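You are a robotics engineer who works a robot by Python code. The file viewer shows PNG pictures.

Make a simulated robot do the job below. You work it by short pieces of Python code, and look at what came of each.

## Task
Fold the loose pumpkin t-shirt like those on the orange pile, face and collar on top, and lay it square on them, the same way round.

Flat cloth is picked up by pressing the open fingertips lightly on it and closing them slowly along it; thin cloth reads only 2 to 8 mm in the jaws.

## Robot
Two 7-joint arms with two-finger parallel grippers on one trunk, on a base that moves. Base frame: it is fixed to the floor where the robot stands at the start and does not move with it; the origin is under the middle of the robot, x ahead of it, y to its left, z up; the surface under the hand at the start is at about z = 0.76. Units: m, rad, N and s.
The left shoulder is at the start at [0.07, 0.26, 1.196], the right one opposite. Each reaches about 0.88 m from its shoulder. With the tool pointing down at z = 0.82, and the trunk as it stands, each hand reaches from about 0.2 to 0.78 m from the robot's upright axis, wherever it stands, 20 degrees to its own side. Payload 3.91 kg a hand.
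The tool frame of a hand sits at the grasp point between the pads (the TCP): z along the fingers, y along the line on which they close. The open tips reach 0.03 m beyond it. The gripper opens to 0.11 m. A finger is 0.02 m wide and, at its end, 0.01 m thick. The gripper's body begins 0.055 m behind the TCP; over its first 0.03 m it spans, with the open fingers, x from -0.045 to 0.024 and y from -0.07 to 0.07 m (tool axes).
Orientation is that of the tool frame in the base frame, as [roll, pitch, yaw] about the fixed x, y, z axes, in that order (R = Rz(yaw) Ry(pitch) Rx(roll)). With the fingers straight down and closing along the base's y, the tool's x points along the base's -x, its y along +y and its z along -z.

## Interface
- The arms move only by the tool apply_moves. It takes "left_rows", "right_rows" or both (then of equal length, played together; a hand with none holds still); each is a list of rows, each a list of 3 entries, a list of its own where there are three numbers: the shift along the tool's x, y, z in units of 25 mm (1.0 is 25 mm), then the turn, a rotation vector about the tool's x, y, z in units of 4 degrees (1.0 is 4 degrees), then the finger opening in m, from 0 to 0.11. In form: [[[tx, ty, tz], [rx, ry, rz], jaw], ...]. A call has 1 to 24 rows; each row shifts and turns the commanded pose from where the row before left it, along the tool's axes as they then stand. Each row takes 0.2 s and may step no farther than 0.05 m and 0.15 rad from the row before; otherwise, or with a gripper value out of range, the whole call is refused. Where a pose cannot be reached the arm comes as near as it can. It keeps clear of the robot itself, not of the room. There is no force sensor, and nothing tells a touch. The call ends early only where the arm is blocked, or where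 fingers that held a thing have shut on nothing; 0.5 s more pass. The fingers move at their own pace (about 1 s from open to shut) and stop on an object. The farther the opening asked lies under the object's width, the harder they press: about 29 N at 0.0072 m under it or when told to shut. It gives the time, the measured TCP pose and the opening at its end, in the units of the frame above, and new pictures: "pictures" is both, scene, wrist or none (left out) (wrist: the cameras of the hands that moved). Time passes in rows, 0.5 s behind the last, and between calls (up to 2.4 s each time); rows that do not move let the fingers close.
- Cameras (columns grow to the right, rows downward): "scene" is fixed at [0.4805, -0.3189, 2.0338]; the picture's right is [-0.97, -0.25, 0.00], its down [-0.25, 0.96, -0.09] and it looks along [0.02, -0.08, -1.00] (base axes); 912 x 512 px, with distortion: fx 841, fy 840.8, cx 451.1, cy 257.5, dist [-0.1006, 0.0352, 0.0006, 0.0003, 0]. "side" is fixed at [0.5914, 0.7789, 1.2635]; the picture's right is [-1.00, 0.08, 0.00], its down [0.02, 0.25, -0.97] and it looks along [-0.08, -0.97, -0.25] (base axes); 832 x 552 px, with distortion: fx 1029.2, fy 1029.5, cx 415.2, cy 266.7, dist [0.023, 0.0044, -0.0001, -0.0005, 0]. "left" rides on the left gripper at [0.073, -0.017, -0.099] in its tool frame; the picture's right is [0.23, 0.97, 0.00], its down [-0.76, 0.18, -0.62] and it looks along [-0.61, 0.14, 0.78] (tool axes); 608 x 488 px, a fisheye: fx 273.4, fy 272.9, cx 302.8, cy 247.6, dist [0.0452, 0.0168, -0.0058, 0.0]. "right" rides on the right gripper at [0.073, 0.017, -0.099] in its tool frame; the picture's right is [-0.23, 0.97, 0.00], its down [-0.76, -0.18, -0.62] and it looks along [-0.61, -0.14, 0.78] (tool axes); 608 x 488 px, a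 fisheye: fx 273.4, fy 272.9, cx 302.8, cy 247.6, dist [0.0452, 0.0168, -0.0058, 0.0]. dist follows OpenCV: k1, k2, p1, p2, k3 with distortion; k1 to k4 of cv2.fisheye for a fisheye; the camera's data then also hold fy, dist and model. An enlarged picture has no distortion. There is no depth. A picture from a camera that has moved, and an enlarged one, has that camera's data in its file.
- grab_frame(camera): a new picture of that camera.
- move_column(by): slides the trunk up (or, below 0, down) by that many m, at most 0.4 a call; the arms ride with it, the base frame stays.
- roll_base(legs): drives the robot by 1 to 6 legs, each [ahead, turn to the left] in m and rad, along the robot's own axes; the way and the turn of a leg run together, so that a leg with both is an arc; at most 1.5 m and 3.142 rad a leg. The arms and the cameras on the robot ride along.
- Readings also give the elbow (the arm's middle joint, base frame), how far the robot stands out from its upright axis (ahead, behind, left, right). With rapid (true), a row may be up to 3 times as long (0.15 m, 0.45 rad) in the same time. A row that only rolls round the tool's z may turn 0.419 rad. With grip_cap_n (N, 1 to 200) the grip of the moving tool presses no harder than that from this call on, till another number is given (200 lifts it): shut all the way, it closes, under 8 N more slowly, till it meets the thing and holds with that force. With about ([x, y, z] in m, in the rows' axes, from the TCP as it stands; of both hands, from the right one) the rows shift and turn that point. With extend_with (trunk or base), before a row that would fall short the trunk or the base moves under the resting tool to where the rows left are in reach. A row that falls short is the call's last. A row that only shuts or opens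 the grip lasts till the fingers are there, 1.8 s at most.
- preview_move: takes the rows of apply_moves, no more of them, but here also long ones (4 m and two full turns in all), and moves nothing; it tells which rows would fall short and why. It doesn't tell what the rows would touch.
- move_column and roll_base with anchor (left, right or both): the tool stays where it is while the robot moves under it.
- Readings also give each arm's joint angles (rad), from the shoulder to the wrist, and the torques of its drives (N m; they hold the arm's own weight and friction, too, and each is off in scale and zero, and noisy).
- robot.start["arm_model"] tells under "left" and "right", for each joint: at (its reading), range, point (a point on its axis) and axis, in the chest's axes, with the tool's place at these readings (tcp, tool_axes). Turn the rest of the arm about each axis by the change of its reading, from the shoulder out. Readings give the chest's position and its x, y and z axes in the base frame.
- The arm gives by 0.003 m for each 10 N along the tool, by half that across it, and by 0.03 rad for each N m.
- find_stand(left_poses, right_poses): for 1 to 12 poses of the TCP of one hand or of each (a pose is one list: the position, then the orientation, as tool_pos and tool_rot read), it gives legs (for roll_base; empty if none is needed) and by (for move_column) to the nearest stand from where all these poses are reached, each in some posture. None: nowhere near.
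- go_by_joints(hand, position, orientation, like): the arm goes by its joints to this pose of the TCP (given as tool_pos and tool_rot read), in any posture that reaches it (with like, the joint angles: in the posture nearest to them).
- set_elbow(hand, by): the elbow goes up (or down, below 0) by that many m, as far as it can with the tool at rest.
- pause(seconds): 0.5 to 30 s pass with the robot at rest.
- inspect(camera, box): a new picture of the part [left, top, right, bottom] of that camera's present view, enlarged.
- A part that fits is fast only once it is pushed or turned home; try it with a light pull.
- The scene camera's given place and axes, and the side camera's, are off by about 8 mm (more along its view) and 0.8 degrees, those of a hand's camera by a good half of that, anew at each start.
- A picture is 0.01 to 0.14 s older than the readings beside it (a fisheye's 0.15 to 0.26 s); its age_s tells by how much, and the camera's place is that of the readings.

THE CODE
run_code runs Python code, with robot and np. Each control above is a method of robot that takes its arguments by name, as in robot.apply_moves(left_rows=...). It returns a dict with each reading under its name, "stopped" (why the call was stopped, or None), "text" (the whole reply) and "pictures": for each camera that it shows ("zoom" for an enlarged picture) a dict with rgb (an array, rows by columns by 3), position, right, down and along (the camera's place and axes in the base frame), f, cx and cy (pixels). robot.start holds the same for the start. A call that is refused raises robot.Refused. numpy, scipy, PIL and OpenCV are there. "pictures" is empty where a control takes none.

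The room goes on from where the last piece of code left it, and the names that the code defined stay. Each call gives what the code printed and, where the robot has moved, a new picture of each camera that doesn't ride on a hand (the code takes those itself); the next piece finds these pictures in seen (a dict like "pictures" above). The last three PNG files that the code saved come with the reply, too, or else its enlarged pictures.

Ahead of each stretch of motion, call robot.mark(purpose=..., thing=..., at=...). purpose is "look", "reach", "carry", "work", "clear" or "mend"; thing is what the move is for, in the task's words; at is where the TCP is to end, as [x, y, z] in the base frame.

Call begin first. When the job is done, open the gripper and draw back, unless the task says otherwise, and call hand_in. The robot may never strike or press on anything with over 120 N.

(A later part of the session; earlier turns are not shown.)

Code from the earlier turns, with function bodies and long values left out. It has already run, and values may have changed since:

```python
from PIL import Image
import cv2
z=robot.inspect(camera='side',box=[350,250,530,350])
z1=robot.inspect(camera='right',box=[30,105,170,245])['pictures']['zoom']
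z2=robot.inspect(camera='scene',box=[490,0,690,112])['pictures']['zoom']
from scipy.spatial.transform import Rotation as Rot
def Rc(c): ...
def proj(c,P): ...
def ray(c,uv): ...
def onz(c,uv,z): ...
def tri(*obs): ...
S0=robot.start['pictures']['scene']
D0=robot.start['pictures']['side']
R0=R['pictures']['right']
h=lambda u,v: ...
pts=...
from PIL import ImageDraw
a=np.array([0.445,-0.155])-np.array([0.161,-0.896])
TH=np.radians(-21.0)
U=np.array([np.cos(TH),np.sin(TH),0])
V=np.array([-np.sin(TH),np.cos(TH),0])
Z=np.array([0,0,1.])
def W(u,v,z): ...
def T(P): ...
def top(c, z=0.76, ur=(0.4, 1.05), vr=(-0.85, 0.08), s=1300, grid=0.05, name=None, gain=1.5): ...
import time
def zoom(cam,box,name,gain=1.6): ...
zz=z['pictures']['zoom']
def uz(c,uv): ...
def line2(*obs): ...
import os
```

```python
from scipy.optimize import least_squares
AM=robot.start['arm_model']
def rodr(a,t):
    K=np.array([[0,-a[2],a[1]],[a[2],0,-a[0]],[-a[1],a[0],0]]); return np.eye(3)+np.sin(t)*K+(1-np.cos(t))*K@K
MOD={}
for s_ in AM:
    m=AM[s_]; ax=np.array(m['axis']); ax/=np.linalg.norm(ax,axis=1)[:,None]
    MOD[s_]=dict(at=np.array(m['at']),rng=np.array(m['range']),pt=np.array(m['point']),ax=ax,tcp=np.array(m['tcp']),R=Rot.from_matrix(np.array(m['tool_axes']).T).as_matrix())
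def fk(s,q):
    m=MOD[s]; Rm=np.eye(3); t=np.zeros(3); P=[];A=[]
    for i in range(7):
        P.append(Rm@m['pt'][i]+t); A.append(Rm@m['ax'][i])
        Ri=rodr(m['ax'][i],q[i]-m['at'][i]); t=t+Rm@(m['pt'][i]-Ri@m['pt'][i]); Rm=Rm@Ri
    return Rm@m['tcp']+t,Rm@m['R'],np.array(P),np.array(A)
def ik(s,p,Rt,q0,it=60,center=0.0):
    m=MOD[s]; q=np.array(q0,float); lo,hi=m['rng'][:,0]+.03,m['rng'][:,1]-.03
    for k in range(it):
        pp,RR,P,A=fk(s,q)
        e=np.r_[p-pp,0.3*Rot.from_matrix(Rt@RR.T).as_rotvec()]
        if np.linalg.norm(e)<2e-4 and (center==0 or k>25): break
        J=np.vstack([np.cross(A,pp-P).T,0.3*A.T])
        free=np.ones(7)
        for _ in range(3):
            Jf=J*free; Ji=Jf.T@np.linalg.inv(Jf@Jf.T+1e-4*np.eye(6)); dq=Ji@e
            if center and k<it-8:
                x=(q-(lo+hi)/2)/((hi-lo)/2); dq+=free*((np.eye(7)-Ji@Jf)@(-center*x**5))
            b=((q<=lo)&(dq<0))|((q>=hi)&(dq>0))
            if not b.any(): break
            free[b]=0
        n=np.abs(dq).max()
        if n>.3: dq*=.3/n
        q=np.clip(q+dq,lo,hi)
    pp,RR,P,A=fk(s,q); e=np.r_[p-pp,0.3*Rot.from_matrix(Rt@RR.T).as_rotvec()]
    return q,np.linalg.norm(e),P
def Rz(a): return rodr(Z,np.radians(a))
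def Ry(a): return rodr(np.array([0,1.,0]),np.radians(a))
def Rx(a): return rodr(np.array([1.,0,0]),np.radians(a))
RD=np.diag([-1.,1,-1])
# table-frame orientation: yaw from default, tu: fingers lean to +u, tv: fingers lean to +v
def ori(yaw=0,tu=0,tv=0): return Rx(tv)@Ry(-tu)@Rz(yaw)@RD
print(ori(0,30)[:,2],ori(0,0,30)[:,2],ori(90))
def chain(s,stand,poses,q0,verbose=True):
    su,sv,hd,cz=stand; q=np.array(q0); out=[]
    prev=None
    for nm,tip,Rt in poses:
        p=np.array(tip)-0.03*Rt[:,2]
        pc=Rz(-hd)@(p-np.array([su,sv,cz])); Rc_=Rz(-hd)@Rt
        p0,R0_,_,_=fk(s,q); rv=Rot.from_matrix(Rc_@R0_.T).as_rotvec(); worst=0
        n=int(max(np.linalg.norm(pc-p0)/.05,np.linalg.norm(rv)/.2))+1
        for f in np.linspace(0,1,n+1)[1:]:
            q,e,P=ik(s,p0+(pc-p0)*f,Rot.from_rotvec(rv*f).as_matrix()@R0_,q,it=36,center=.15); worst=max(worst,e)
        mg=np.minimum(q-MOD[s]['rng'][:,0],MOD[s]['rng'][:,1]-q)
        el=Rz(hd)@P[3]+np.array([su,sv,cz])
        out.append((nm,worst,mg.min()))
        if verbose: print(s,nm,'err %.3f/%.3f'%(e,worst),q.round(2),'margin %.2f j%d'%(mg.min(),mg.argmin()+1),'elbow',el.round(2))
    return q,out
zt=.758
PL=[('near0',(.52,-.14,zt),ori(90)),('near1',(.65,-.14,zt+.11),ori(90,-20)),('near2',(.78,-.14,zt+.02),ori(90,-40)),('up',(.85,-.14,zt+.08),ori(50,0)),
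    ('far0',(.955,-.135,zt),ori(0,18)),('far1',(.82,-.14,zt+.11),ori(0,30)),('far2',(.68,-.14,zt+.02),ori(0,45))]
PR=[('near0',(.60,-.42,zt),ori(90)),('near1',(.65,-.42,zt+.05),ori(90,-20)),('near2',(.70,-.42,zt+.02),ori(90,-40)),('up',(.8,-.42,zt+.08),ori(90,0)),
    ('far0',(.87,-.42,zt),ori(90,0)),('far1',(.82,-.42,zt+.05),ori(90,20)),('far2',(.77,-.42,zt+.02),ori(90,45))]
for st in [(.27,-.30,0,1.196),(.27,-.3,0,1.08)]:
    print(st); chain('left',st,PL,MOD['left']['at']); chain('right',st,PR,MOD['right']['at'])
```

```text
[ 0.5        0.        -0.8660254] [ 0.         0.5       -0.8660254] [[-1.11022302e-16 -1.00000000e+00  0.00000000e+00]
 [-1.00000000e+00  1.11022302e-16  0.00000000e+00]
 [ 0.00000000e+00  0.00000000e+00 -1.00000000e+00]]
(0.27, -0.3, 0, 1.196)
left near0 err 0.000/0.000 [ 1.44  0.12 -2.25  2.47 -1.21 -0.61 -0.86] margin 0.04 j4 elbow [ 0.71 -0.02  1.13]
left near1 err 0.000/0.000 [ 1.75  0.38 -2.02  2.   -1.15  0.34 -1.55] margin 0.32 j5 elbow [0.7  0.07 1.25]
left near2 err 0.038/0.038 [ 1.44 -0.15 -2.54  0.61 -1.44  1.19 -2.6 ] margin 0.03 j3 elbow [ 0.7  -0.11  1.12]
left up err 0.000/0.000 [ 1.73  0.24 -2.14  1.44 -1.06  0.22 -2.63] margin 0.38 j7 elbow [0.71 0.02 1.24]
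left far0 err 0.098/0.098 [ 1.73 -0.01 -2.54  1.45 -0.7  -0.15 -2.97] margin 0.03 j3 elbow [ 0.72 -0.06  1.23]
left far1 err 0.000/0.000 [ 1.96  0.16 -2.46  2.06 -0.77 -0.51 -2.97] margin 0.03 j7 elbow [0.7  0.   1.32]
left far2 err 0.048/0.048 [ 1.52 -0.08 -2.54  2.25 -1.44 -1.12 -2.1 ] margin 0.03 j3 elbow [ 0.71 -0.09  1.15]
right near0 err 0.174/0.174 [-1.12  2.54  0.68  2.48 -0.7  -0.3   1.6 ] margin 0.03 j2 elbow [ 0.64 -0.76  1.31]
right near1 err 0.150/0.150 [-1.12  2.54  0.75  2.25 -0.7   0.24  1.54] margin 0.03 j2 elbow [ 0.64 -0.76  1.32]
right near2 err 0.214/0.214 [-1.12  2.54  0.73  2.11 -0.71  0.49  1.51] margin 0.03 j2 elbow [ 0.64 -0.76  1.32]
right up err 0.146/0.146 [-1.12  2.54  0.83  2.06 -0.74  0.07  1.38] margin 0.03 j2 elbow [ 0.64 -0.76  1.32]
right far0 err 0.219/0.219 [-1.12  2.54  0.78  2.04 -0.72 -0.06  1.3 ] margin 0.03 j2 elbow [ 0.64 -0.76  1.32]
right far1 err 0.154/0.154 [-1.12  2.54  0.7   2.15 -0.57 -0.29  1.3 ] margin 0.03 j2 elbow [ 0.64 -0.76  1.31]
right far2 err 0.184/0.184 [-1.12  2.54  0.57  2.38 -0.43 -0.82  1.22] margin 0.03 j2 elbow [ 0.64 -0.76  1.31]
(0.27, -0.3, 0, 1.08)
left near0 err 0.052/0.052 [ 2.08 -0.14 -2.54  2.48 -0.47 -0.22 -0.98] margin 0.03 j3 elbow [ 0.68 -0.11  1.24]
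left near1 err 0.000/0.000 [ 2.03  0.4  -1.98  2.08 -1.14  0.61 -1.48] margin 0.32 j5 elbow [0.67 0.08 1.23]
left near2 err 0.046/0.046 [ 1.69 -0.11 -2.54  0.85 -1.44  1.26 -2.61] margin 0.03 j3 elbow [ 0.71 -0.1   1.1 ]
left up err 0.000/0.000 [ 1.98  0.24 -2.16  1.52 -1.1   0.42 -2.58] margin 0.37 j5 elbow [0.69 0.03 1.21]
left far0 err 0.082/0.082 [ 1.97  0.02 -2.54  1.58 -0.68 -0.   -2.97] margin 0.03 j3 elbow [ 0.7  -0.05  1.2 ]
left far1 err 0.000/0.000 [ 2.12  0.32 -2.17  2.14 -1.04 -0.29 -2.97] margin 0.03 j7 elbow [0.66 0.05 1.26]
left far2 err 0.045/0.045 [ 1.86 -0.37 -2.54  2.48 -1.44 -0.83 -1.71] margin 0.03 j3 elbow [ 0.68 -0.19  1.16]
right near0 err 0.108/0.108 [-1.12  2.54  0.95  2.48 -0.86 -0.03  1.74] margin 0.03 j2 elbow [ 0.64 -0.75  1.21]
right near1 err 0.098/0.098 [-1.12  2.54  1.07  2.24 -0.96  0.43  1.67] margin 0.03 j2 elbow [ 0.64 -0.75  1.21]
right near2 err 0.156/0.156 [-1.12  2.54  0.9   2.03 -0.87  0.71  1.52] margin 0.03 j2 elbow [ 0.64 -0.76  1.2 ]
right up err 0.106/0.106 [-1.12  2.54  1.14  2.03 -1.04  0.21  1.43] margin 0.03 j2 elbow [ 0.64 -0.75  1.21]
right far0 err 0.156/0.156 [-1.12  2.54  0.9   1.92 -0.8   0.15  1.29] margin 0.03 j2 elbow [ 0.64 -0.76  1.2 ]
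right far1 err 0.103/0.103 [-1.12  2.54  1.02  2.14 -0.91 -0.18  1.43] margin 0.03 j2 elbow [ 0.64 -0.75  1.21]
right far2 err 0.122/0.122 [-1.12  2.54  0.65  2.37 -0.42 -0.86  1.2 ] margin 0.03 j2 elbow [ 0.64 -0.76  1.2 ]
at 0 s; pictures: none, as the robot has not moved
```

```python
rng=np.random.default_rng(0)
def sols(s,stand,tip,Rt,n=40):
    su,sv,hd,cz=stand; p=np.array(tip)-0.03*Rt[:,2]; pc=Rz(-hd)@(p-np.array([su,sv,cz])); Rc_=Rz(-hd)@Rt
    out=[]; r=MOD[s]['rng']
    for i in range(n):
        q,e,P=ik(s,pc,Rc_,rng.uniform(r[:,0],r[:,1]),it=70,center=.2)
        if e<1e-3:
            if not any(np.abs(q-o[1]).max()<.5 for o in out):
                out.append((np.minimum(q-r[:,0],r[:,1]-q).min(),q,Rz(hd)@P[3]+np.array([su,sv,cz])))
    return sorted(out,key=lambda o:-o[0])
st=(.25,-.3,0,1.196)
t0=time.time()
for s,PP in (('left',PL),('right',PR)):
    for nm,tip,Rt in PP:
        for mg,q,el in sols(s,st,tip,Rt,20)[:3]: print(s,nm,round(mg,2),q.round(2),el.round(2))
print(time.time()-t0)
```

```text
left near0 0.09 [ 1.45  0.18 -2.21  2.42 -1.18 -0.56 -0.97] [0.69 0.   1.13]
left up 0.33 [ 1.73  0.2  -2.19  1.34 -1.03  0.28 -2.67] [0.69 0.01 1.24]
left far0 0.46 [ 0.87  0.07 -0.35  0.9  -1.   -1.28  1.25] [ 0.63 -0.02  0.97]
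left far0 0.3 [ 0.7  -0.1  -0.2   1.1   0.25 -1.49 -0.03] [ 0.58 -0.09  0.93]
left far0 0.29 [ 1.14  0.19 -1.09  0.81 -1.18 -0.69  1.86] [0.67 0.   1.05]
left far1 0.13 [ 0.39  0.   -0.29  2.01 -0.12 -1.88  0.4 ] [ 0.49 -0.05  0.86]
left far1 0.09 [ 0.58  0.27 -0.8   1.99  0.74 -1.91  0.11] [0.54 0.04 0.9 ]
left far2 0.23 [ 0.29  0.49 -0.83  2.28 -1.09 -1.65  2.02] [0.44 0.12 0.87]
left far2 0.23 [ 0.6   0.63 -1.34  2.28 -0.62 -1.64  2.  ] [0.51 0.16 0.93]
left far2 0.23 [ 0.94  0.63 -1.85  2.29 -0.17 -1.64  1.97] [0.58 0.16 1.  ]
right near0 0.26 [ 1.46  0.23 -2.04  2.14 -1.2  -0.36  1.87] [ 0.69 -0.62  1.14]
right near1 0.3 [ 1.59  0.25 -2.01  1.78 -1.16  0.28  1.51] [ 0.69 -0.63  1.19]
right near2 0.18 [ 1.52 -0.06 -2.38  1.02 -1.21  0.97  0.98] [ 0.69 -0.52  1.15]
right near2 0.03 [ 1.5  -0.35  2.54  0.9   1.42  0.89  2.82] [ 0.68 -0.45  1.14]
right up 0.36 [ 1.7   0.2  -2.06  1.53 -1.11  0.15  1.33] [ 0.69 -0.61  1.23]
right far0 0.31 [ 1.46  0.06 -1.99  0.92 -1.16  0.16  0.92] [ 0.7  -0.55  1.14]
right far0 0.15 [ 0.68 -0.14 -0.34  1.15  0.4  -1.86 -1.61] [ 0.58 -0.5   0.92]
right far0 0.13 [ 0.75 -0.21  0.15  1.   -0.99 -1.88 -0.58] [ 0.6  -0.49  0.95]
right far1 0.29 [ 1.53  0.28 -1.9   1.7  -1.17 -0.43  1.39] [ 0.69 -0.64  1.17]
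right far1 0.15 [ 0.43 -0.01 -0.42  1.79  0.06 -1.86 -1.21] [ 0.5  -0.54  0.86]
right far1 0.11 [ 0.53  0.11 -0.73  1.76  0.68 -1.89 -1.52] [ 0.53 -0.58  0.88]
right far2 0.49 [ 0.6   0.45 -1.07  2.01 -0.83 -1.51  0.37] [ 0.53 -0.7   0.91]
right far2 0.48 [ 0.67  0.52 -1.32  2.03 -0.15 -1.5  -0.06] [ 0.54 -0.72  0.93]
right far2 0.15 [ 0.09 -0.15 -0.6   1.98  1.32 -1.08 -2.44] [ 0.38 -0.48  0.83]
3.9948205947875977
at 0 s; pictures: none, as the robot has not moved
```

```python
QL=np.array([1.6,.3,-2.0,1.7,-1.1,0,-1.5]); QR=np.array([1.6,.3,-2.0,1.7,-1.1,0,1.5])
def best(s,stand,tip,Rt,q0=None):
    su,sv,hd,cz=stand; p=np.array(tip)-0.03*Rt[:,2]; pc=Rz(-hd)@(p-np.array([su,sv,cz])); Rc_=Rz(-hd)@Rt
    q0=(QL if s=='left' else QR) if q0 is None else q0
    q,e,P=ik(s,pc,Rc_,q0,it=40,center=.2); r=MOD[s]['rng']; mg=np.minimum(q-r[:,0],r[:,1]-q)
    return (mg.min() if e<1.5e-3 else -e*10),q,mg.argmin()+1
side={'left':[((.515,-.137,zt),ori(90)),((.45,-.137,zt+.02),ori(90,15)),((.725,-.137,zt+.02),ori(90,-15)),((.885,-.137,zt),ori(90)),((.60,-.137,zt+.02),ori(90,35))],
'right':[((.60,-.42,zt),ori(90)),((.53,-.42,zt+.02),ori(90,15)),((.635,-.42,zt+.02),ori(90,-15)),((.80,-.42,zt),ori(90)),((.69,-.42,zt+.02),ori(90,35))]}
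half={'left':[((.725,-.055,zt),ori(0)),((.725,-.24,zt+.16),ori(0)),((.725,-.43,zt+.02),ori(0,0,10)),((.725,-.43,zt),ori(0,0,0))],
'right':[((.60,-.055,zt),ori(0,25)),((.60,-.24,zt+.16),ori(0,25)),((.60,-.43,zt+.02),ori(0,25,10)),((.60,-.43,zt),ori(0,25))]}
def ev(st,PP): return {s:[round(best(s,st,*p)[0],2) for p in PP[s]] for s in PP}
for su in (.16,.20,.24):
  for sv in (-.24,-.30):
    for cz in (1.196,1.26):
        st=(su,sv,0,cz); print(st,ev(st,side),ev(st,half))
```

```text
(0.16, -0.24, 0, 1.196) {'left': [np.float64(0.3), np.float64(0.06), np.float64(0.3), np.float64(-0.57), np.float64(0.09)], 'right': [np.float64(0.3), np.float64(0.16), np.float64(0.28), np.float64(0.27), np.float64(0.29)]} {'left': [np.float64(-0.81), np.float64(0.03), np.float64(-1.29), np.float64(-0.97)], 'right': [np.float64(-0.34), np.float64(-1.21), np.float64(0.03), np.float64(-0.22)]}
(0.16, -0.24, 0, 1.26) {'left': [np.float64(0.29), np.float64(0.11), np.float64(0.24), np.float64(-0.76), np.float64(0.09)], 'right': [np.float64(0.32), np.float64(0.24), np.float64(0.28), np.float64(0.33), np.float64(0.57)]} {'left': [np.float64(-0.95), np.float64(-0.06), np.float64(-1.41), np.float64(-1.11)], 'right': [np.float64(0.06), np.float64(-1.01), np.float64(0.43), np.float64(0.16)]}
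(0.16, -0.3, 0, 1.196) {'left': [np.float64(0.29), np.float64(-0.15), np.float64(0.3), np.float64(-0.44), np.float64(0.1)], 'right': [np.float64(0.3), np.float64(0.23), np.float64(0.29), np.float64(0.27), np.float64(0.23)]} {'left': [np.float64(-1.05), np.float64(-0.14), np.float64(-0.93), np.float64(-0.6)], 'right': [np.float64(-0.38), np.float64(-1.19), np.float64(-0.19), np.float64(-0.39)]}
(0.16, -0.3, 0, 1.26) {'left': [np.float64(0.29), np.float64(0.12), np.float64(0.33), np.float64(-0.63), np.float64(0.12)], 'right': [np.float64(0.31), np.float64(0.22), np.float64(0.28), np.float64(0.27), np.float64(0.39)]} {'left': [np.float64(-1.17), np.float64(-0.22), np.float64(-1.05), np.float64(-0.74)], 'right': [np.float64(-0.37), np.float64(-1.0), np.float64(0.24), np.float64(-0.07)]}
(0.2, -0.24, 0, 1.196) {'left': [np.float64(0.28), np.float64(-0.14), np.float64(0.3), np.float64(-0.15), np.float64(0.03)], 'right': [np.float64(0.29), np.float64(0.04), np.float64(0.29), np.float64(0.29), np.float64(0.21)]} {'left': [np.float64(-0.64), np.float64(0.03), np.float64(-1.15), np.float64(-0.84)], 'right': [np.float64(-0.48), np.float64(-1.47), np.float64(-0.11), np.float64(-0.37)]}
(0.2, -0.24, 0, 1.26) {'left': [np.float64(0.27), np.float64(0.03), np.float64(0.31), np.float64(-0.33), np.float64(0.03)], 'right': [np.float64(0.3), np.float64(0.2), np.float64(0.29), np.float64(0.32), np.float64(0.44)]} {'left': [np.float64(-0.77), np.float64(0.03), np.float64(-1.28), np.float64(-0.98)], 'right': [np.float64(0.08), np.float64(-1.24), np.float64(0.33), np.float64(-0.06)]}
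(0.2, -0.3, 0, 1.196) {'left': [np.float64(0.21), np.float64(-0.37), np.float64(0.3), np.float64(0.03), np.float64(-0.12)], 'right': [np.float64(0.3), np.float64(0.13), np.float64(0.3), np.float64(0.28), np.float64(0.17)]} {'left': [np.float64(-0.88), np.float64(0.03), np.float64(-0.78), np.float64(-0.46)], 'right': [np.float64(-0.78), np.float64(-1.46), np.float64(-0.34), np.float64(-0.56)]}
(0.2, -0.3, 0, 1.26) {'left': [np.float64(0.27), np.float64(-0.1), np.float64(0.31), np.float64(-0.21), np.float64(-0.04)], 'right': [np.float64(0.3), np.float64(0.17), np.float64(0.3), np.float64(0.31), np.float64(0.23)]} {'left': [np.float64(-1.0), np.float64(0.03), np.float64(-0.91), np.float64(-0.61)], 'right': [np.float64(-0.3), np.float64(-1.24), np.float64(0.03), np.float64(-0.22)]}
(0.24, -0.24, 0, 1.196) {'left': [np.float64(0.19), np.float64(-0.56), np.float64(0.31), np.float64(0.32), np.float64(-0.27)], 'right': [np.float64(0.28), np.float64(-0.2), np.float64(0.3), np.float64(0.3), np.float64(0.13)]} {'left': [np.float64(-0.46), np.float64(0.06), np.float64(-1.03), np.float64(-0.71)], 'right': [np.float64(-0.63), np.float64(-1.71), np.float64(-0.15), np.float64(-0.48)]}
(0.24, -0.24, 0, 1.26) {'left': [np.float64(0.25), np.float64(-0.25), np.float64(0.31), np.float64(0.11), np.float64(-0.28)], 'right': [np.float64(0.29), np.float64(0.11), np.float64(0.3), np.float64(0.33), np.float64(0.19)]} {'left': [np.float64(-0.6), np.float64(0.03), np.float64(-1.15), np.float64(-0.86)], 'right': [np.float64(0.09), np.float64(-1.45), np.float64(0.24), np.float64(-0.17)]}
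(0.24, -0.3, 0, 1.196) {'left': [np.float64(0.1), np.float64(-0.57), np.float64(0.3), np.float64(0.37), np.float64(-0.45)], 'right': [np.float64(0.29), np.float64(0.03), np.float64(0.31), np.float64(0.3), np.float64(0.1)]} {'left': [np.float64(-0.72), np.float64(0.03), np.float64(-0.64), np.float64(-0.33)], 'right': [np.float64(-0.84), np.float64(-1.72), np.float64(-0.4), np.float64(-0.7)]}
(0.24, -0.3, 0, 1.26) {'left': [np.float64(0.25), np.float64(-0.36), np.float64(0.31), np.float64(0.35), np.float64(-0.28)], 'right': [np.float64(0.29), np.float64(0.11), np.float64(0.3), np.float64(0.31), np.float64(0.1)]} {'left': [np.float64(-0.84), np.float64(0.03), np.float64(-0.77), np.float64(-0.48)], 'right': [np.float64(-0.26), np.float64(-1.46), np.float64(-0.11), np.float64(-0.34)]}
at 0 s; pictures: none, as the robot has not moved
```

```python
SEEDS=[np.array(x,float) for x in ([1.6,.3,-2.0,1.7,-1.1,0,0],[1.2,.5,-1.5,1.5,-.8,-.7,0],[2.0,.3,-2.0,1.5,-.8,.8,0],[1.0,.0,-1.5,1.0,-.8,-.7,0],[1.8,.9,-1.6,2,-.8,0,0])]
def best(s,stand,tip,Rt):
    su,sv,hd,cz=stand; p=np.array(tip)-0.03*Rt[:,2]; pc=Rz(-hd)@(p-np.array([su,sv,cz])); Rc_=Rz(-hd)@Rt
    r=MOD[s]['rng']; B=(-9,None,0)
    for q0 in SEEDS:
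        q0=q0.copy()
        # seed the last joint
        cs=[]
        for j in np.linspace(-2.8,2.8,8):
            q0[6]=j; cs.append((np.trace(fk(s,q0)[1].T@Rc_),j))
        q0[6]=max(cs)[1]
        q,e,P=ik(s,pc,Rc_,q0,it=36,center=.2); mg=np.minimum(q-r[:,0],r[:,1]-q)
        sc=mg.min() if e<1.5e-3 else -e*10
        if q[2]>-0.9 and sc>0: sc=0.001
        if sc>B[0]: B=(float(sc),q,int(mg.argmin()+1))
        if B[0]>.2: break
    return B
def ev(st,PP): return {s:' '.join('%.2f/%d'%(lambda b:(b[0],b[2]))(best(s,st,*p)) for p in PP[s]) for s in PP}
half={'left':[((.725,-.055,zt),ori(180)),((.725,-.24,zt+.16),ori(180)),((.725,-.43,zt+.02),ori(180,0,10)),((.725,-.43,zt),ori(180,0,0))],
'right':[((.60,-.055,zt),ori(180,25)),((.60,-.24,zt+.16),ori(180,25)),((.60,-.43,zt+.02),ori(180,25,10)),((.60,-.43,zt),ori(180,25))]}
for su in (.16,.22):
  for sv in (-.2,-.27,-.34):
    for cz in (1.196,1.28):
        st=(su,sv,0,cz); print(st,ev(st,side),'\n      ',ev(st,half))
```

```text
(0.16, -0.2, 0, 1.196) {'left': '0.30/5 0.06/2 0.24/2 -0.59/3 0.08/5', 'right': '0.29/5 0.13/4 0.27/5 0.28/5 0.37/5'} 
       {'left': '0.30/5 0.18/2 -1.41/2 -1.33/2', 'right': '0.12/2 0.28/5 0.26/4 0.27/5'}
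(0.16, -0.2, 0, 1.28) {'left': '0.29/5 0.11/5 0.03/3 -0.87/3 0.36/5', 'right': '0.33/5 0.28/5 0.28/5 0.37/5 0.68/4'} 
       {'left': '0.33/5 0.17/2 -1.40/2 -1.95/2', 'right': '0.15/2 0.22/5 0.47/4 0.53/5'}
(0.16, -0.27, 0, 1.196) {'left': '0.29/5 -0.03/3 0.30/5 -0.43/3 0.09/5', 'right': '0.30/5 0.19/4 0.29/5 0.27/5 0.26/5'} 
       {'left': '0.30/5 0.29/5 -0.89/2 -0.56/2', 'right': '-0.12/2 0.14/2 0.28/4 0.23/5'}
(0.16, -0.27, 0, 1.28) {'left': '0.30/5 0.12/5 0.24/3 -0.68/3 0.33/5', 'right': '0.32/5 0.23/5 0.28/5 0.31/2 0.62/5'} 
       {'left': '0.34/5 0.28/5 -0.86/2 -1.04/2', 'right': '-0.14/2 0.13/2 0.50/4 0.32/5'}
(0.16, -0.34, 0, 1.196) {'left': '0.28/5 -0.26/3 0.29/5 -0.33/3 0.13/5', 'right': '0.30/5 0.23/5 0.29/5 0.26/2 0.21/5'} 
       {'left': '0.30/5 0.29/5 -0.43/2 -0.15/2', 'right': '-0.70/2 0.03/2 0.29/5 0.21/5'}
(0.16, -0.34, 0, 1.28) {'left': '0.31/5 0.15/5 0.32/3 -0.59/3 0.46/4', 'right': '0.30/5 0.20/5 0.28/5 0.00/2 0.43/5'} 
       {'left': '0.36/5 0.29/5 -0.33/2 -0.25/2', 'right': '-0.74/2 0.03/2 0.44/5 0.23/5'}
(0.22, -0.2, 0, 1.196) {'left': '0.28/5 -0.28/2 0.30/5 -0.05/3 -0.09/7', 'right': '0.28/5 -0.16/3 0.28/5 0.30/5 0.23/5'} 
       {'left': '0.31/5 0.25/2 -1.23/2 -0.97/2', 'right': '0.14/6 0.12/4 0.09/4 0.14/4'}
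(0.22, -0.2, 0, 1.28) {'left': '0.25/5 -0.09/2 0.30/5 -0.32/3 0.31/6', 'right': '0.31/5 0.20/5 0.29/5 0.34/5 0.51/4'} 
       {'left': '0.33/5 0.24/2 -1.20/2 -1.21/2', 'right': '0.17/2 0.10/2 0.33/4 0.40/4'}
(0.22, -0.27, 0, 1.196) {'left': '0.19/4 -0.36/4 0.30/5 0.25/3 -0.19/3', 'right': '0.29/5 0.03/4 0.30/5 0.29/5 0.15/5'} 
       {'left': '0.30/5 0.32/5 -0.70/2 -0.37/2', 'right': '-0.05/2 0.03/2 0.11/4 0.14/5'}
(0.22, -0.27, 0, 1.28) {'left': '0.27/5 -0.12/3 0.31/5 -0.16/3 0.40/4', 'right': '0.30/5 0.16/5 0.30/5 0.33/5 0.38/5'} 
       {'left': '0.34/5 0.31/5 -0.67/2 -0.77/2', 'right': '-0.03/2 0.03/2 0.36/4 0.18/5'}
(0.22, -0.34, 0, 1.196) {'left': '0.12/4 -0.61/3 0.29/5 0.37/3 -0.26/3', 'right': '0.29/5 0.16/4 0.31/5 0.28/5 0.12/5'} 
       {'left': '0.30/5 0.31/5 -0.23/2 0.08/2', 'right': '-0.63/2 -0.21/2 0.20/4 0.13/5'}
(0.22, -0.34, 0, 1.28) {'left': '0.28/5 -0.19/3 0.32/5 -0.02/3 0.34/4', 'right': '0.29/5 0.13/5 0.30/5 0.31/5 0.54/5'} 
       {'left': '0.36/5 0.31/5 -0.14/2 0.05/2', 'right': '-0.64/2 -0.26/2 0.27/5 0.13/5'}
at 0 s; pictures: none, as the robot has not moved
```

```python
def halfP(c,tl=0,tr=25):
    return {'left':[((c+.062,-.055,zt),ori(180,tl)),((c+.062,-.43,zt+.015),ori(180,tl,0))],
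    'right':[((c-.062,-.055,zt),ori(180,tr)),((c-.062,-.43,zt+.015),ori(180,tr))]}
def score(st,PP): return min(best(s,st,*p)[0] for s in PP for p in PP[s])
res=[]
t0=time.time()
for c in (.63,.66):
  for su in (.16,.22,.28):
    for hd in (-30,-15,0,15):
      for dv in (-.10,-.05,0,.05):
        sv=-.24-np.tan(np.radians(hd))*(c-su)+dv
        PP=halfP(c,10,35)
        st=(su,round(sv,2),hd,1.22)
        a=best('left',st,*PP['left'][1])[0]; b=best('right',st,*PP['right'][0])[0]
        res.append((min(a,b),c,st,round(a,2),round(b,2)))
res.sort(key=lambda r:-r[0])
for r_ in res[:12]: print(r_, ev(r_[2],halfP(r_[1],10,35)))
print(time.time()-t0)
```

```text
(0.1236833059908174, 0.66, (0.28, np.float64(-0.12), -30, 1.22), 0.14, 0.12) {'left': '0.22/5 0.14/2', 'right': '0.12/2 0.34/4'}
(0.09510896569679628, 0.63, (0.28, np.float64(-0.14), -30, 1.22), 0.16, 0.1) {'left': '0.14/4 0.16/2', 'right': '0.10/2 0.26/4'}
(0.09009198073516828, 0.63, (0.22, np.float64(-0.1), -30, 1.22), 0.09, 0.15) {'left': '0.24/5 0.09/2', 'right': '0.15/2 0.43/4'}
(0.07133574590641684, 0.66, (0.22, np.float64(-0.09), -30, 1.22), 0.07, 0.14) {'left': '0.26/5 0.07/2', 'right': '0.14/2 0.52/4'}
(0.02999999999999997, 0.63, (0.28, np.float64(-0.09), -30, 1.22), 0.03, 0.22) {'left': '0.21/5 0.03/2', 'right': '0.22/2 0.28/4'}
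(0.02999999999999997, 0.63, (0.28, np.float64(-0.2), -15, 1.22), 0.03, 0.05) {'left': '0.24/5 0.03/2', 'right': '0.05/2 0.12/4'}
(0.02999999999999997, 0.66, (0.28, np.float64(-0.19), -15, 1.22), 0.03, 0.07) {'left': '0.26/5 0.03/2', 'right': '0.07/2 0.17/4'}
(0.001, 0.63, (0.16, np.float64(-0.07), -30, 1.22), 0.0, 0.15) {'left': '0.28/5 0.00/2', 'right': '0.15/2 0.63/4'}
(-0.05244514670859548, 0.63, (0.16, np.float64(-0.21), -15, 1.22), 0.07, -0.05) {'left': '0.31/5 0.07/2', 'right': '-0.05/2 0.28/5'}
(-0.0628857985065499, 0.66, (0.28, np.float64(-0.07), -30, 1.22), -0.06, 0.25) {'left': '0.23/5 -0.06/2', 'right': '0.25/2 0.37/4'}
(-0.06342678268658002, 0.63, (0.22, np.float64(-0.18), -15, 1.22), -0.06, 0.09) {'left': '0.28/5 -0.06/2', 'right': '0.09/2 0.15/5'}
(-0.09991654203284414, 0.66, (0.22, np.float64(-0.22), -15, 1.22), 0.12, -0.1) {'left': '0.30/5 0.12/2', 'right': '-0.10/2 0.16/5'}
8.65231466293335
at 0 s; pictures: none, as the robot has not moved
```

```python
def sideP(d,dv=0):
    c=.733-d; f=c-.085; g=c+.085
    return {'left':[((.515,-.137,zt),ori(90)),((.515-d,-.137+dv,zt+.02),ori(90,0)),((2*f-.515+d,-.137+dv,zt+.02),ori(90,-10)),((.955-d,-.137+dv,zt),ori(90)),((2*g-.955+d,-.137+dv,zt+.02),ori(90,30))],
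'right':[((.60,-.42,zt),ori(90)),((.60-d,-.42+dv,zt+.02),ori(90,0)),((2*f-.6+d,-.42+dv,zt+.02),ori(90,-15)),((.867-d,-.42+dv,zt),ori(90)),((2*g-.867+d,-.42+dv,zt+.02),ori(90,30))]}
res=[]
for su,sv,hd in [(.18,-.05,-35),(.18,-.1,-30),(.2,-.05,-40),(.2,-.1,-35),(.22,-.1,-30),(.22,-.1,-38),(.2,0,-45),(.24,-.14,-28),(.2,-.2,-15),(.2,-.25,-10)]:
    for cz in (1.2,1.26):
        st=(su,sv,hd,cz); print(st,ev(st,sideP(.06)),ev(st,halfP(.673,10,35)))
for uv in [(498,505),(540,425),(615,395),(700,420),(745,490)]:
    print([onz(S0,uv,z_)[:2].round(3).tolist() for z_ in (.1,.3)])
for z_ in (.2,.3): 
    P=np.array([onz(S0,uv,z_)[:2] for uv in [(498,505),(540,425),(615,395),(700,420),(745,490)]]); print(z_,np.linalg.norm(P,axis=1).round(3))
print('leg',[T(P).round(3) for P in [onz(D0,(541,540),.45),onz(D0,(563,540),.45)]])
```

```text
(0.18, -0.05, -35, 1.2) {'left': '0.28/5 0.19/4 0.32/5 0.33/5 0.09/5', 'right': '0.29/5 0.30/5 0.00/2 -0.81/2 0.58/2'} {'left': '0.26/5 0.00/2', 'right': '0.10/2 0.69/5'}
(0.18, -0.05, -35, 1.26) {'left': '0.28/5 0.25/5 0.34/5 0.40/5 0.07/5', 'right': '0.29/5 0.31/5 0.00/2 -0.94/2 0.55/2'} {'left': '0.32/5 0.00/2', 'right': '0.12/2 0.85/2'}
(0.18, -0.1, -30, 1.2) {'left': '0.24/4 0.11/4 0.31/5 0.33/5 0.08/5', 'right': '0.30/5 0.31/5 0.12/2 -0.46/2 0.57/5'} {'left': '0.27/5 0.00/2', 'right': '0.06/2 0.63/5'}
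(0.18, -0.1, -30, 1.26) {'left': '0.27/5 0.24/5 0.34/5 0.41/5 0.05/5', 'right': '0.30/5 0.31/5 0.03/3 -0.66/2 0.61/2'} {'left': '0.33/5 0.00/2', 'right': '0.07/2 0.78/4'}
(0.2, -0.05, -40, 1.2) {'left': '0.21/4 0.11/4 0.31/5 0.32/5 0.07/5', 'right': '0.28/5 0.30/5 0.00/2 -0.94/3 0.51/2'} {'left': '0.24/5 0.17/5', 'right': '0.08/2 0.68/5'}
(0.2, -0.05, -40, 1.26) {'left': '0.26/5 0.23/5 0.35/5 0.39/5 0.04/5', 'right': '0.28/5 0.30/5 0.00/2 -1.09/3 0.48/2'} {'left': '0.31/5 0.03/3', 'right': '0.10/2 0.78/2'}
(0.2, -0.1, -35, 1.2) {'left': '0.14/4 0.03/4 0.31/5 0.33/5 0.03/3', 'right': '0.29/5 0.31/5 0.03/2 -0.70/3 0.55/5'} {'left': '0.25/5 0.22/5', 'right': '0.04/2 0.61/5'}
(0.2, -0.1, -35, 1.26) {'left': '0.25/5 0.20/4 0.34/5 0.39/5 -0.05/3', 'right': '0.29/5 0.30/5 -0.10/3 -0.83/3 0.54/2'} {'left': '0.32/5 0.22/2', 'right': '0.05/2 0.79/4'}
(0.22, -0.1, -30, 1.2) {'left': '0.18/4 0.07/4 0.32/5 0.32/5 0.03/5', 'right': '0.31/5 0.31/5 0.21/5 -0.07/2 0.54/5'} {'left': '0.25/5 0.10/2', 'right': '0.10/2 0.51/4'}
(0.22, -0.1, -30, 1.26) {'left': '0.25/5 0.21/5 0.34/5 0.38/5 -0.02/3', 'right': '0.31/5 0.31/5 0.20/5 -0.29/2 0.68/5'} {'left': '0.30/5 0.09/2', 'right': '0.10/2 0.65/4'}
(0.22, -0.1, -38, 1.2) {'left': '0.08/4 -0.07/4 0.30/5 0.32/5 -0.11/3', 'right': '0.29/5 0.31/5 0.03/2 -0.74/3 0.53/2'} {'left': '0.23/5 0.23/5', 'right': '0.04/2 0.61/5'}
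(0.22, -0.1, -38, 1.26) {'left': '0.24/5 0.16/4 0.34/5 0.39/5 -0.18/3', 'right': '0.29/5 0.30/5 0.00/2 -0.85/3 0.52/2'} {'left': '0.31/5 0.25/5', 'right': '0.05/2 0.77/4'}
(0.2, 0, -45, 1.2) {'left': '0.28/5 0.20/4 0.32/5 0.32/5 0.09/5', 'right': '0.26/5 0.29/5 -0.20/2 -1.23/3 0.42/2'} {'left': '0.24/5 0.00/2', 'right': '0.12/2 0.73/5'}
(0.2, 0, -45, 1.26) {'left': '0.27/5 0.25/5 0.35/5 0.39/5 0.06/5', 'right': '0.21/2 0.29/5 -0.38/2 -1.35/3 0.38/2'} {'left': '0.30/5 0.00/2', 'right': '0.16/2 0.72/2'}
(0.24, -0.14, -28, 1.2) {'left': '0.08/4 -0.12/4 0.31/5 0.32/5 -0.13/3', 'right': '0.31/5 0.30/5 0.24/5 0.00/2 0.47/5'} {'left': '0.24/5 0.18/2', 'right': '0.05/2 0.41/4'}
(0.24, -0.14, -28, 1.26) {'left': '0.23/5 0.15/4 0.33/5 0.38/5 -0.22/3', 'right': '0.31/5 0.30/5 0.22/5 0.00/2 0.63/5'} {'left': '0.30/5 0.17/5', 'right': '0.05/2 0.55/4'}
(0.2, -0.2, -15, 1.2) {'left': '0.17/4 0.03/3 0.31/5 0.35/5 0.05/3', 'right': '0.31/5 0.30/5 0.27/5 0.15/2 0.39/5'} {'left': '0.30/5 0.03/2', 'right': '0.03/2 0.27/5'}
(0.2, -0.2, -15, 1.26) {'left': '0.26/5 0.18/4 0.33/5 0.37/3 0.04/5', 'right': '0.31/5 0.30/5 0.25/5 0.00/2 0.55/5'} {'left': '0.36/5 0.00/2', 'right': '0.03/2 0.50/4'}
(0.2, -0.25, -10, 1.2) {'left': '0.15/4 -0.12/3 0.31/5 0.38/5 0.03/3', 'right': '0.30/5 0.30/5 0.28/5 0.26/2 0.32/5'} {'left': '0.31/5 0.08/2', 'right': '-0.22/2 0.14/5'}
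(0.2, -0.25, -10, 1.26) {'left': '0.26/5 0.14/4 0.33/5 0.17/3 0.06/5', 'right': '0.30/5 0.29/5 0.27/5 0.15/2 0.44/5'} {'left': '0.37/5 0.07/2', 'right': '-0.24/2 0.23/5'}
[[0.277, 0.038], [0.298, 0.001]]
[[0.229, -0.161], [0.255, -0.177]]
[[0.08, -0.27], [0.121, -0.275]]
[[-0.125, -0.263], [-0.063, -0.269]]
[[-0.266, -0.134], [-0.189, -0.153]]
0.2 [0.288 0.296 0.29  0.282 0.269]
0.3 [0.298 0.311 0.3   0.276 0.243]
leg [array([ 0.491, -0.51 ,  0.45 ]), array([ 0.458, -0.519,  0.45 ])]
at 0 s; pictures: none, as the robot has not moved
```

```python
P,res=tri((D0,(443,250)),(R0,h(51,400))); print('white table corner',T(P).round(3),res)
def carryP():
    return {'left':[((.62,-.60,.99),ori(270,0)),((.78,-.60,.80),ori(270,0,-10))],'right':[((.62,-.725,.99),ori(270,0,20)),((.78,-.725,.80),ori(270,0,15))]}
for su,sv,hd in [(.17,-.2,-5),(.19,-.2,-5),(.19,-.22,-8),(.19,-.18,-10),(.19,-.24,0),(.21,-.22,0)]:
    for cz in (1.2,1.25):
        st=(su,sv,hd,cz); print(st,ev(st,sideP(.06)),ev(st,halfP(.673,0,30)))
mid={'left':[((.735,-.24,zt+.16),ori(180,0))],'right':[((.611,-.24,zt+.16),ori(180,30))]}
for st in [(.19,-.22,-35,1.2),(.25,-.24,-35,1.2),(.28,-.25,-30,1.2),(.3,-.27,-30,1.2),(.3,-.25,-25,1.2),(.25,-.4,-20,1.2),(.25,-.45,-20,1.2),(.3,-.35,-30,1.2),(.25,-.5,-10,1.2)]:
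    print(st,ev(st,mid),ev(st,halfP(.673,0,30)),ev(st,carryP()))
```

```text
white table corner [ 0.732 -0.838  0.82 ] [0.0072 0.0072]
(0.17, -0.2, -5, 1.2) {'left': '0.29/5 0.19/4 0.30/5 -0.38/3 0.15/5', 'right': '0.30/5 0.29/5 0.27/5 0.27/5 0.38/5'} {'left': '0.30/5 -1.02/2', 'right': '0.09/2 0.27/5'}
(0.17, -0.2, -5, 1.25) {'left': '0.28/5 0.26/5 0.31/5 -0.53/3 0.14/5', 'right': '0.31/5 0.29/5 0.27/5 0.33/2 0.52/5'} {'left': '0.32/5 -1.30/2', 'right': '0.10/2 0.39/5'}
(0.19, -0.2, -5, 1.2) {'left': '0.28/5 0.15/4 0.31/5 -0.20/3 0.12/5', 'right': '0.30/5 0.28/5 0.28/5 0.27/5 0.36/5'} {'left': '0.31/5 -0.83/2', 'right': '0.10/2 0.24/5'}
(0.19, -0.2, -5, 1.25) {'left': '0.27/5 0.24/5 0.31/5 -0.35/3 0.11/5', 'right': '0.31/5 0.29/5 0.28/5 0.30/5 0.49/5'} {'left': '0.32/5 -1.38/2', 'right': '0.11/2 0.34/5'}
(0.19, -0.22, -8, 1.2) {'left': '0.25/4 0.07/4 0.31/5 0.03/3 0.11/5', 'right': '0.30/5 0.29/5 0.28/5 0.27/5 0.35/5'} {'left': '0.30/5 -0.40/2', 'right': '0.04/2 0.24/5'}
(0.19, -0.22, -8, 1.25) {'left': '0.27/5 0.21/4 0.32/5 -0.17/3 0.09/5', 'right': '0.31/5 0.29/5 0.27/5 0.27/2 0.46/5'} {'left': '0.33/5 -0.85/2', 'right': '0.04/2 0.30/5'}
(0.19, -0.18, -10, 1.2) {'left': '0.28/5 0.13/4 0.31/5 -0.02/3 0.10/5', 'right': '0.30/5 0.29/5 0.27/5 0.28/5 0.40/5'} {'left': '0.30/5 -0.56/2', 'right': '0.09/2 0.30/5'}
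(0.19, -0.18, -10, 1.25) {'left': '0.27/5 0.24/5 0.32/5 -0.18/3 0.09/5', 'right': '0.31/5 0.29/5 0.27/5 0.27/2 0.54/5'} {'left': '0.33/5 -0.99/2', 'right': '0.10/2 0.45/5'}
(0.19, -0.24, 0, 1.2) {'left': '0.29/5 0.13/4 0.31/5 -0.33/3 0.15/5', 'right': '0.29/5 0.26/4 0.29/5 0.28/5 0.29/5'} {'left': '0.30/5 -0.78/2', 'right': '0.07/2 0.16/5'}
(0.19, -0.24, 0, 1.25) {'left': '0.28/5 0.25/5 0.31/5 -0.47/3 0.14/5', 'right': '0.30/5 0.28/5 0.29/5 0.31/5 0.39/5'} {'left': '0.32/5 -0.91/2', 'right': '0.07/2 0.19/5'}
(0.21, -0.22, 0, 1.2) {'left': '0.28/5 0.13/4 0.31/5 -0.20/3 0.11/5', 'right': '0.29/5 0.18/4 0.29/5 0.29/5 0.28/5'} {'left': '0.31/5 -0.86/2', 'right': '0.12/2 0.11/3'}
(0.21, -0.22, 0, 1.25) {'left': '0.27/5 0.23/5 0.31/5 -0.31/3 0.10/5', 'right': '0.30/5 0.27/5 0.29/5 0.32/5 0.39/5'} {'left': '0.32/5 -0.84/2', 'right': '0.13/2 0.16/5'}
(0.19, -0.22, -35, 1.2) {'left': '0.23/5', 'right': '-0.44/2'} {'left': '0.30/5 0.30/5', 'right': '-0.90/2 0.36/5'} {'left': '0.09/2 0.07/3', 'right': '0.08/3 -1.06/3'}
(0.25, -0.24, -35, 1.2) {'left': '0.18/4', 'right': '-0.66/2'} {'left': '0.27/4 0.31/5', 'right': '-0.83/2 0.28/5'} {'left': '0.14/2 0.32/5', 'right': '0.32/3 -0.52/3'}
(0.28, -0.25, -30, 1.2) {'left': '0.15/4', 'right': '-0.70/2'} {'left': '0.22/4 0.31/5', 'right': '-0.71/2 0.20/5'} {'left': '0.03/2 0.23/2', 'right': '0.38/5 0.03/3'}
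(0.3, -0.27, -30, 1.2) {'left': '0.04/4', 'right': '-0.89/2'} {'left': '0.17/4 0.31/5', 'right': '-0.83/2 0.13/2'} {'left': '0.06/2 0.31/2', 'right': '0.35/5 0.21/3'}
(0.3, -0.25, -25, 1.2) {'left': '0.17/4', 'right': '-0.69/2'} {'left': '0.22/4 0.30/5', 'right': '-0.56/2 0.12/5'} {'left': '-0.30/2 0.07/2', 'right': '0.29/5 0.26/3'}
(0.25, -0.4, -20, 1.2) {'left': '0.20/5', 'right': '-1.34/2'} {'left': '0.33/5 0.31/5', 'right': '-1.74/2 -0.14/2'} {'left': '0.24/2 0.35/5', 'right': '0.37/5 0.48/3'}
(0.25, -0.45, -20, 1.2) {'left': '0.15/5', 'right': '-1.69/2'} {'left': '0.38/5 0.30/5', 'right': '-2.20/2 -0.33/2'} {'left': '0.35/5 0.36/5', 'right': '0.40/5 0.51/5'}
(0.3, -0.35, -30, 1.2) {'left': '-0.24/3', 'right': '-1.40/2'} {'left': '0.23/4 0.30/5', 'right': '-1.48/2 -0.16/2'} {'left': '0.25/2 0.34/5', 'right': '0.38/5 0.40/3'}
(0.25, -0.5, -10, 1.2) {'left': '0.19/5', 'right': '-1.14/2'} {'left': '0.32/5 0.31/5', 'right': '-2.32/2 0.13/6'} {'left': '0.30/2 0.35/5', 'right': '0.23/4 0.46/5'}
at 0 s; pictures: none, as the robot has not moved
```

```python
for su,sv,hd in [(.19,-.18,-12),(.2,-.18,-14),(.2,-.16,-18),(.19,-.16,-15),(.2,-.2,-10),(.2,-.15,-22)]:
    for cz in (1.2,1.24):
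        st=(su,sv,hd,cz); print(st,ev(st,sideP(.07)),ev(st,halfP(.663,10,35)))
```

```text
(0.19, -0.18, -12, 1.2) {'left': '0.28/4 0.09/4 0.32/5 0.31/3 0.08/5', 'right': '0.30/5 0.29/5 0.27/5 0.27/5 0.40/5'} {'left': '0.30/5 -0.39/2', 'right': '0.09/2 0.29/5'}
(0.19, -0.18, -12, 1.24) {'left': '0.27/5 0.20/4 0.32/5 0.10/3 0.06/5', 'right': '0.31/5 0.29/5 0.27/5 0.25/2 0.50/5'} {'left': '0.33/5 -0.33/2', 'right': '0.09/2 0.41/4'}
(0.2, -0.18, -14, 1.2) {'left': '0.23/4 0.05/4 0.32/5 0.35/5 0.05/5', 'right': '0.31/5 0.29/5 0.27/5 0.27/5 0.40/5'} {'left': '0.29/5 -0.22/2', 'right': '0.08/2 0.29/5'}
(0.2, -0.18, -14, 1.24) {'left': '0.26/5 0.16/4 0.32/5 0.41/5 0.04/5', 'right': '0.31/5 0.29/5 0.27/5 0.22/2 0.49/5'} {'left': '0.32/5 -0.10/2', 'right': '0.07/2 0.41/4'}
(0.2, -0.16, -18, 1.2) {'left': '0.22/4 0.05/4 0.32/5 0.34/5 0.04/5', 'right': '0.31/5 0.30/5 0.26/5 0.16/2 0.44/5'} {'left': '0.28/5 -0.06/2', 'right': '0.08/2 0.36/4'}
(0.2, -0.16, -18, 1.24) {'left': '0.26/5 0.16/4 0.33/5 0.38/5 0.03/5', 'right': '0.31/5 0.30/5 0.25/5 0.00/2 0.54/5'} {'left': '0.31/5 0.00/2', 'right': '0.08/2 0.45/4'}
(0.19, -0.16, -15, 1.2) {'left': '0.28/5 0.10/4 0.32/5 0.37/5 0.07/5', 'right': '0.31/5 0.29/5 0.26/5 0.23/2 0.44/5'} {'left': '0.30/5 -0.46/2', 'right': '0.11/2 0.35/4'}
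(0.19, -0.16, -15, 1.24) {'left': '0.27/5 0.21/4 0.32/5 0.25/3 0.06/5', 'right': '0.31/5 0.30/5 0.26/5 0.06/3 0.54/5'} {'left': '0.32/5 -0.28/2', 'right': '0.11/2 0.44/4'}
(0.2, -0.2, -10, 1.2) {'left': '0.24/4 0.05/4 0.32/5 0.38/5 0.06/5', 'right': '0.30/5 0.29/5 0.28/5 0.27/5 0.35/5'} {'left': '0.30/5 -0.26/2', 'right': '0.07/2 0.19/5'}
(0.2, -0.2, -10, 1.24) {'left': '0.27/5 0.16/4 0.32/5 0.23/3 0.05/5', 'right': '0.31/5 0.29/5 0.28/5 0.29/5 0.44/5'} {'left': '0.33/5 -0.23/2', 'right': '0.07/2 0.32/5'}
(0.2, -0.15, -22, 1.2) {'left': '0.19/4 0.03/4 0.31/5 0.33/5 0.03/5', 'right': '0.31/5 0.30/5 0.25/5 0.00/2 0.46/5'} {'left': '0.28/5 0.05/2', 'right': '0.06/2 0.41/4'}
(0.2, -0.15, -22, 1.24) {'left': '0.26/5 0.15/4 0.33/5 0.37/5 0.03/3', 'right': '0.31/5 0.30/5 0.23/5 0.00/2 0.56/5'} {'left': '0.31/5 0.06/2', 'right': '0.06/2 0.51/4'}
at 0 s; pictures: none, as the robot has not moved
```

```python
tg=W(.195,-.175,0)[:2]; cur=np.array(robot.start['robot x, y, heading'])
d=tg-cur[:2]; a1=np.arctan2(d[1],d[0]); hd=np.radians(-35)
legs=[[0,float(a1-cur[2])],[float(np.linalg.norm(d)),0],[0,float(hd-a1)]]; print(legs)
robot.mark(purpose='reach',thing='loose pumpkin t-shirt',at=W(.515,-.137,.79).round(3).tolist())
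r=robot.roll_base(legs=legs); print(r['text'])
S1=r['pictures']['scene']
L1=robot.grab_frame(camera='left')['pictures']['left']; R1=robot.grab_frame(camera='right')['pictures']['right']; D1=robot.grab_frame(camera='side')['pictures']['side']
Image.fromarray(L1['rgb']).resize((1216,976),Image.LANCZOS).save('left.png');Image.fromarray(R1['rgb']).resize((1216,976),Image.LANCZOS).save('right.png')
r1=r
```

```text
[[0, -1.0889981726529276], [0.2614172431417499, 0], [0, 0.47813293445491234]]
t: 6.6
left_tool_pos: [0.5642, -0.5281, 1.1024]
left_tool_rot: [-3.142, 0.0, 2.56]
left_grip_width: 0.11
left_joint angles: [2.409, -0.211, -2.442, 1.517, -0.499, 0.862, -2.869]
left_joint torques: [19.62, 7.98, 2.95, -5.81, 0.05, -0.09, -0.09]
left_elbow: [0.495, -0.278, 1.452]
right_tool_pos: [0.2171, -0.8577, 1.0798]
right_tool_rot: [3.14, 0.0, 2.559]
right_grip_width: 0.11
right_joint angles: [-0.365, 2.334, 0.192, 2.012, -0.993, 0.511, 2.388]
right_joint torques: [8.3, 10.94, 6.79, -3.41, 0.04, 0.06, 0.04]
right_elbow: [-0.001, -0.779, 1.433]
trunk travel left (down, up): [-0.706, 0.234]
robot x, y, heading: [0.1263, -0.232, -0.579]
stands out: [0.58, 0.28, 0.33, 0.61]
chest position: [0.1281, -0.2312, 1.1956]
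chest axes: [[0.8355, -0.5496, -0.0001], [0.5496, 0.8355, 0.0007], [-0.0003, -0.0006, 1.0]]
at 7 s; pictures: scene, side, left.png, right.png
```

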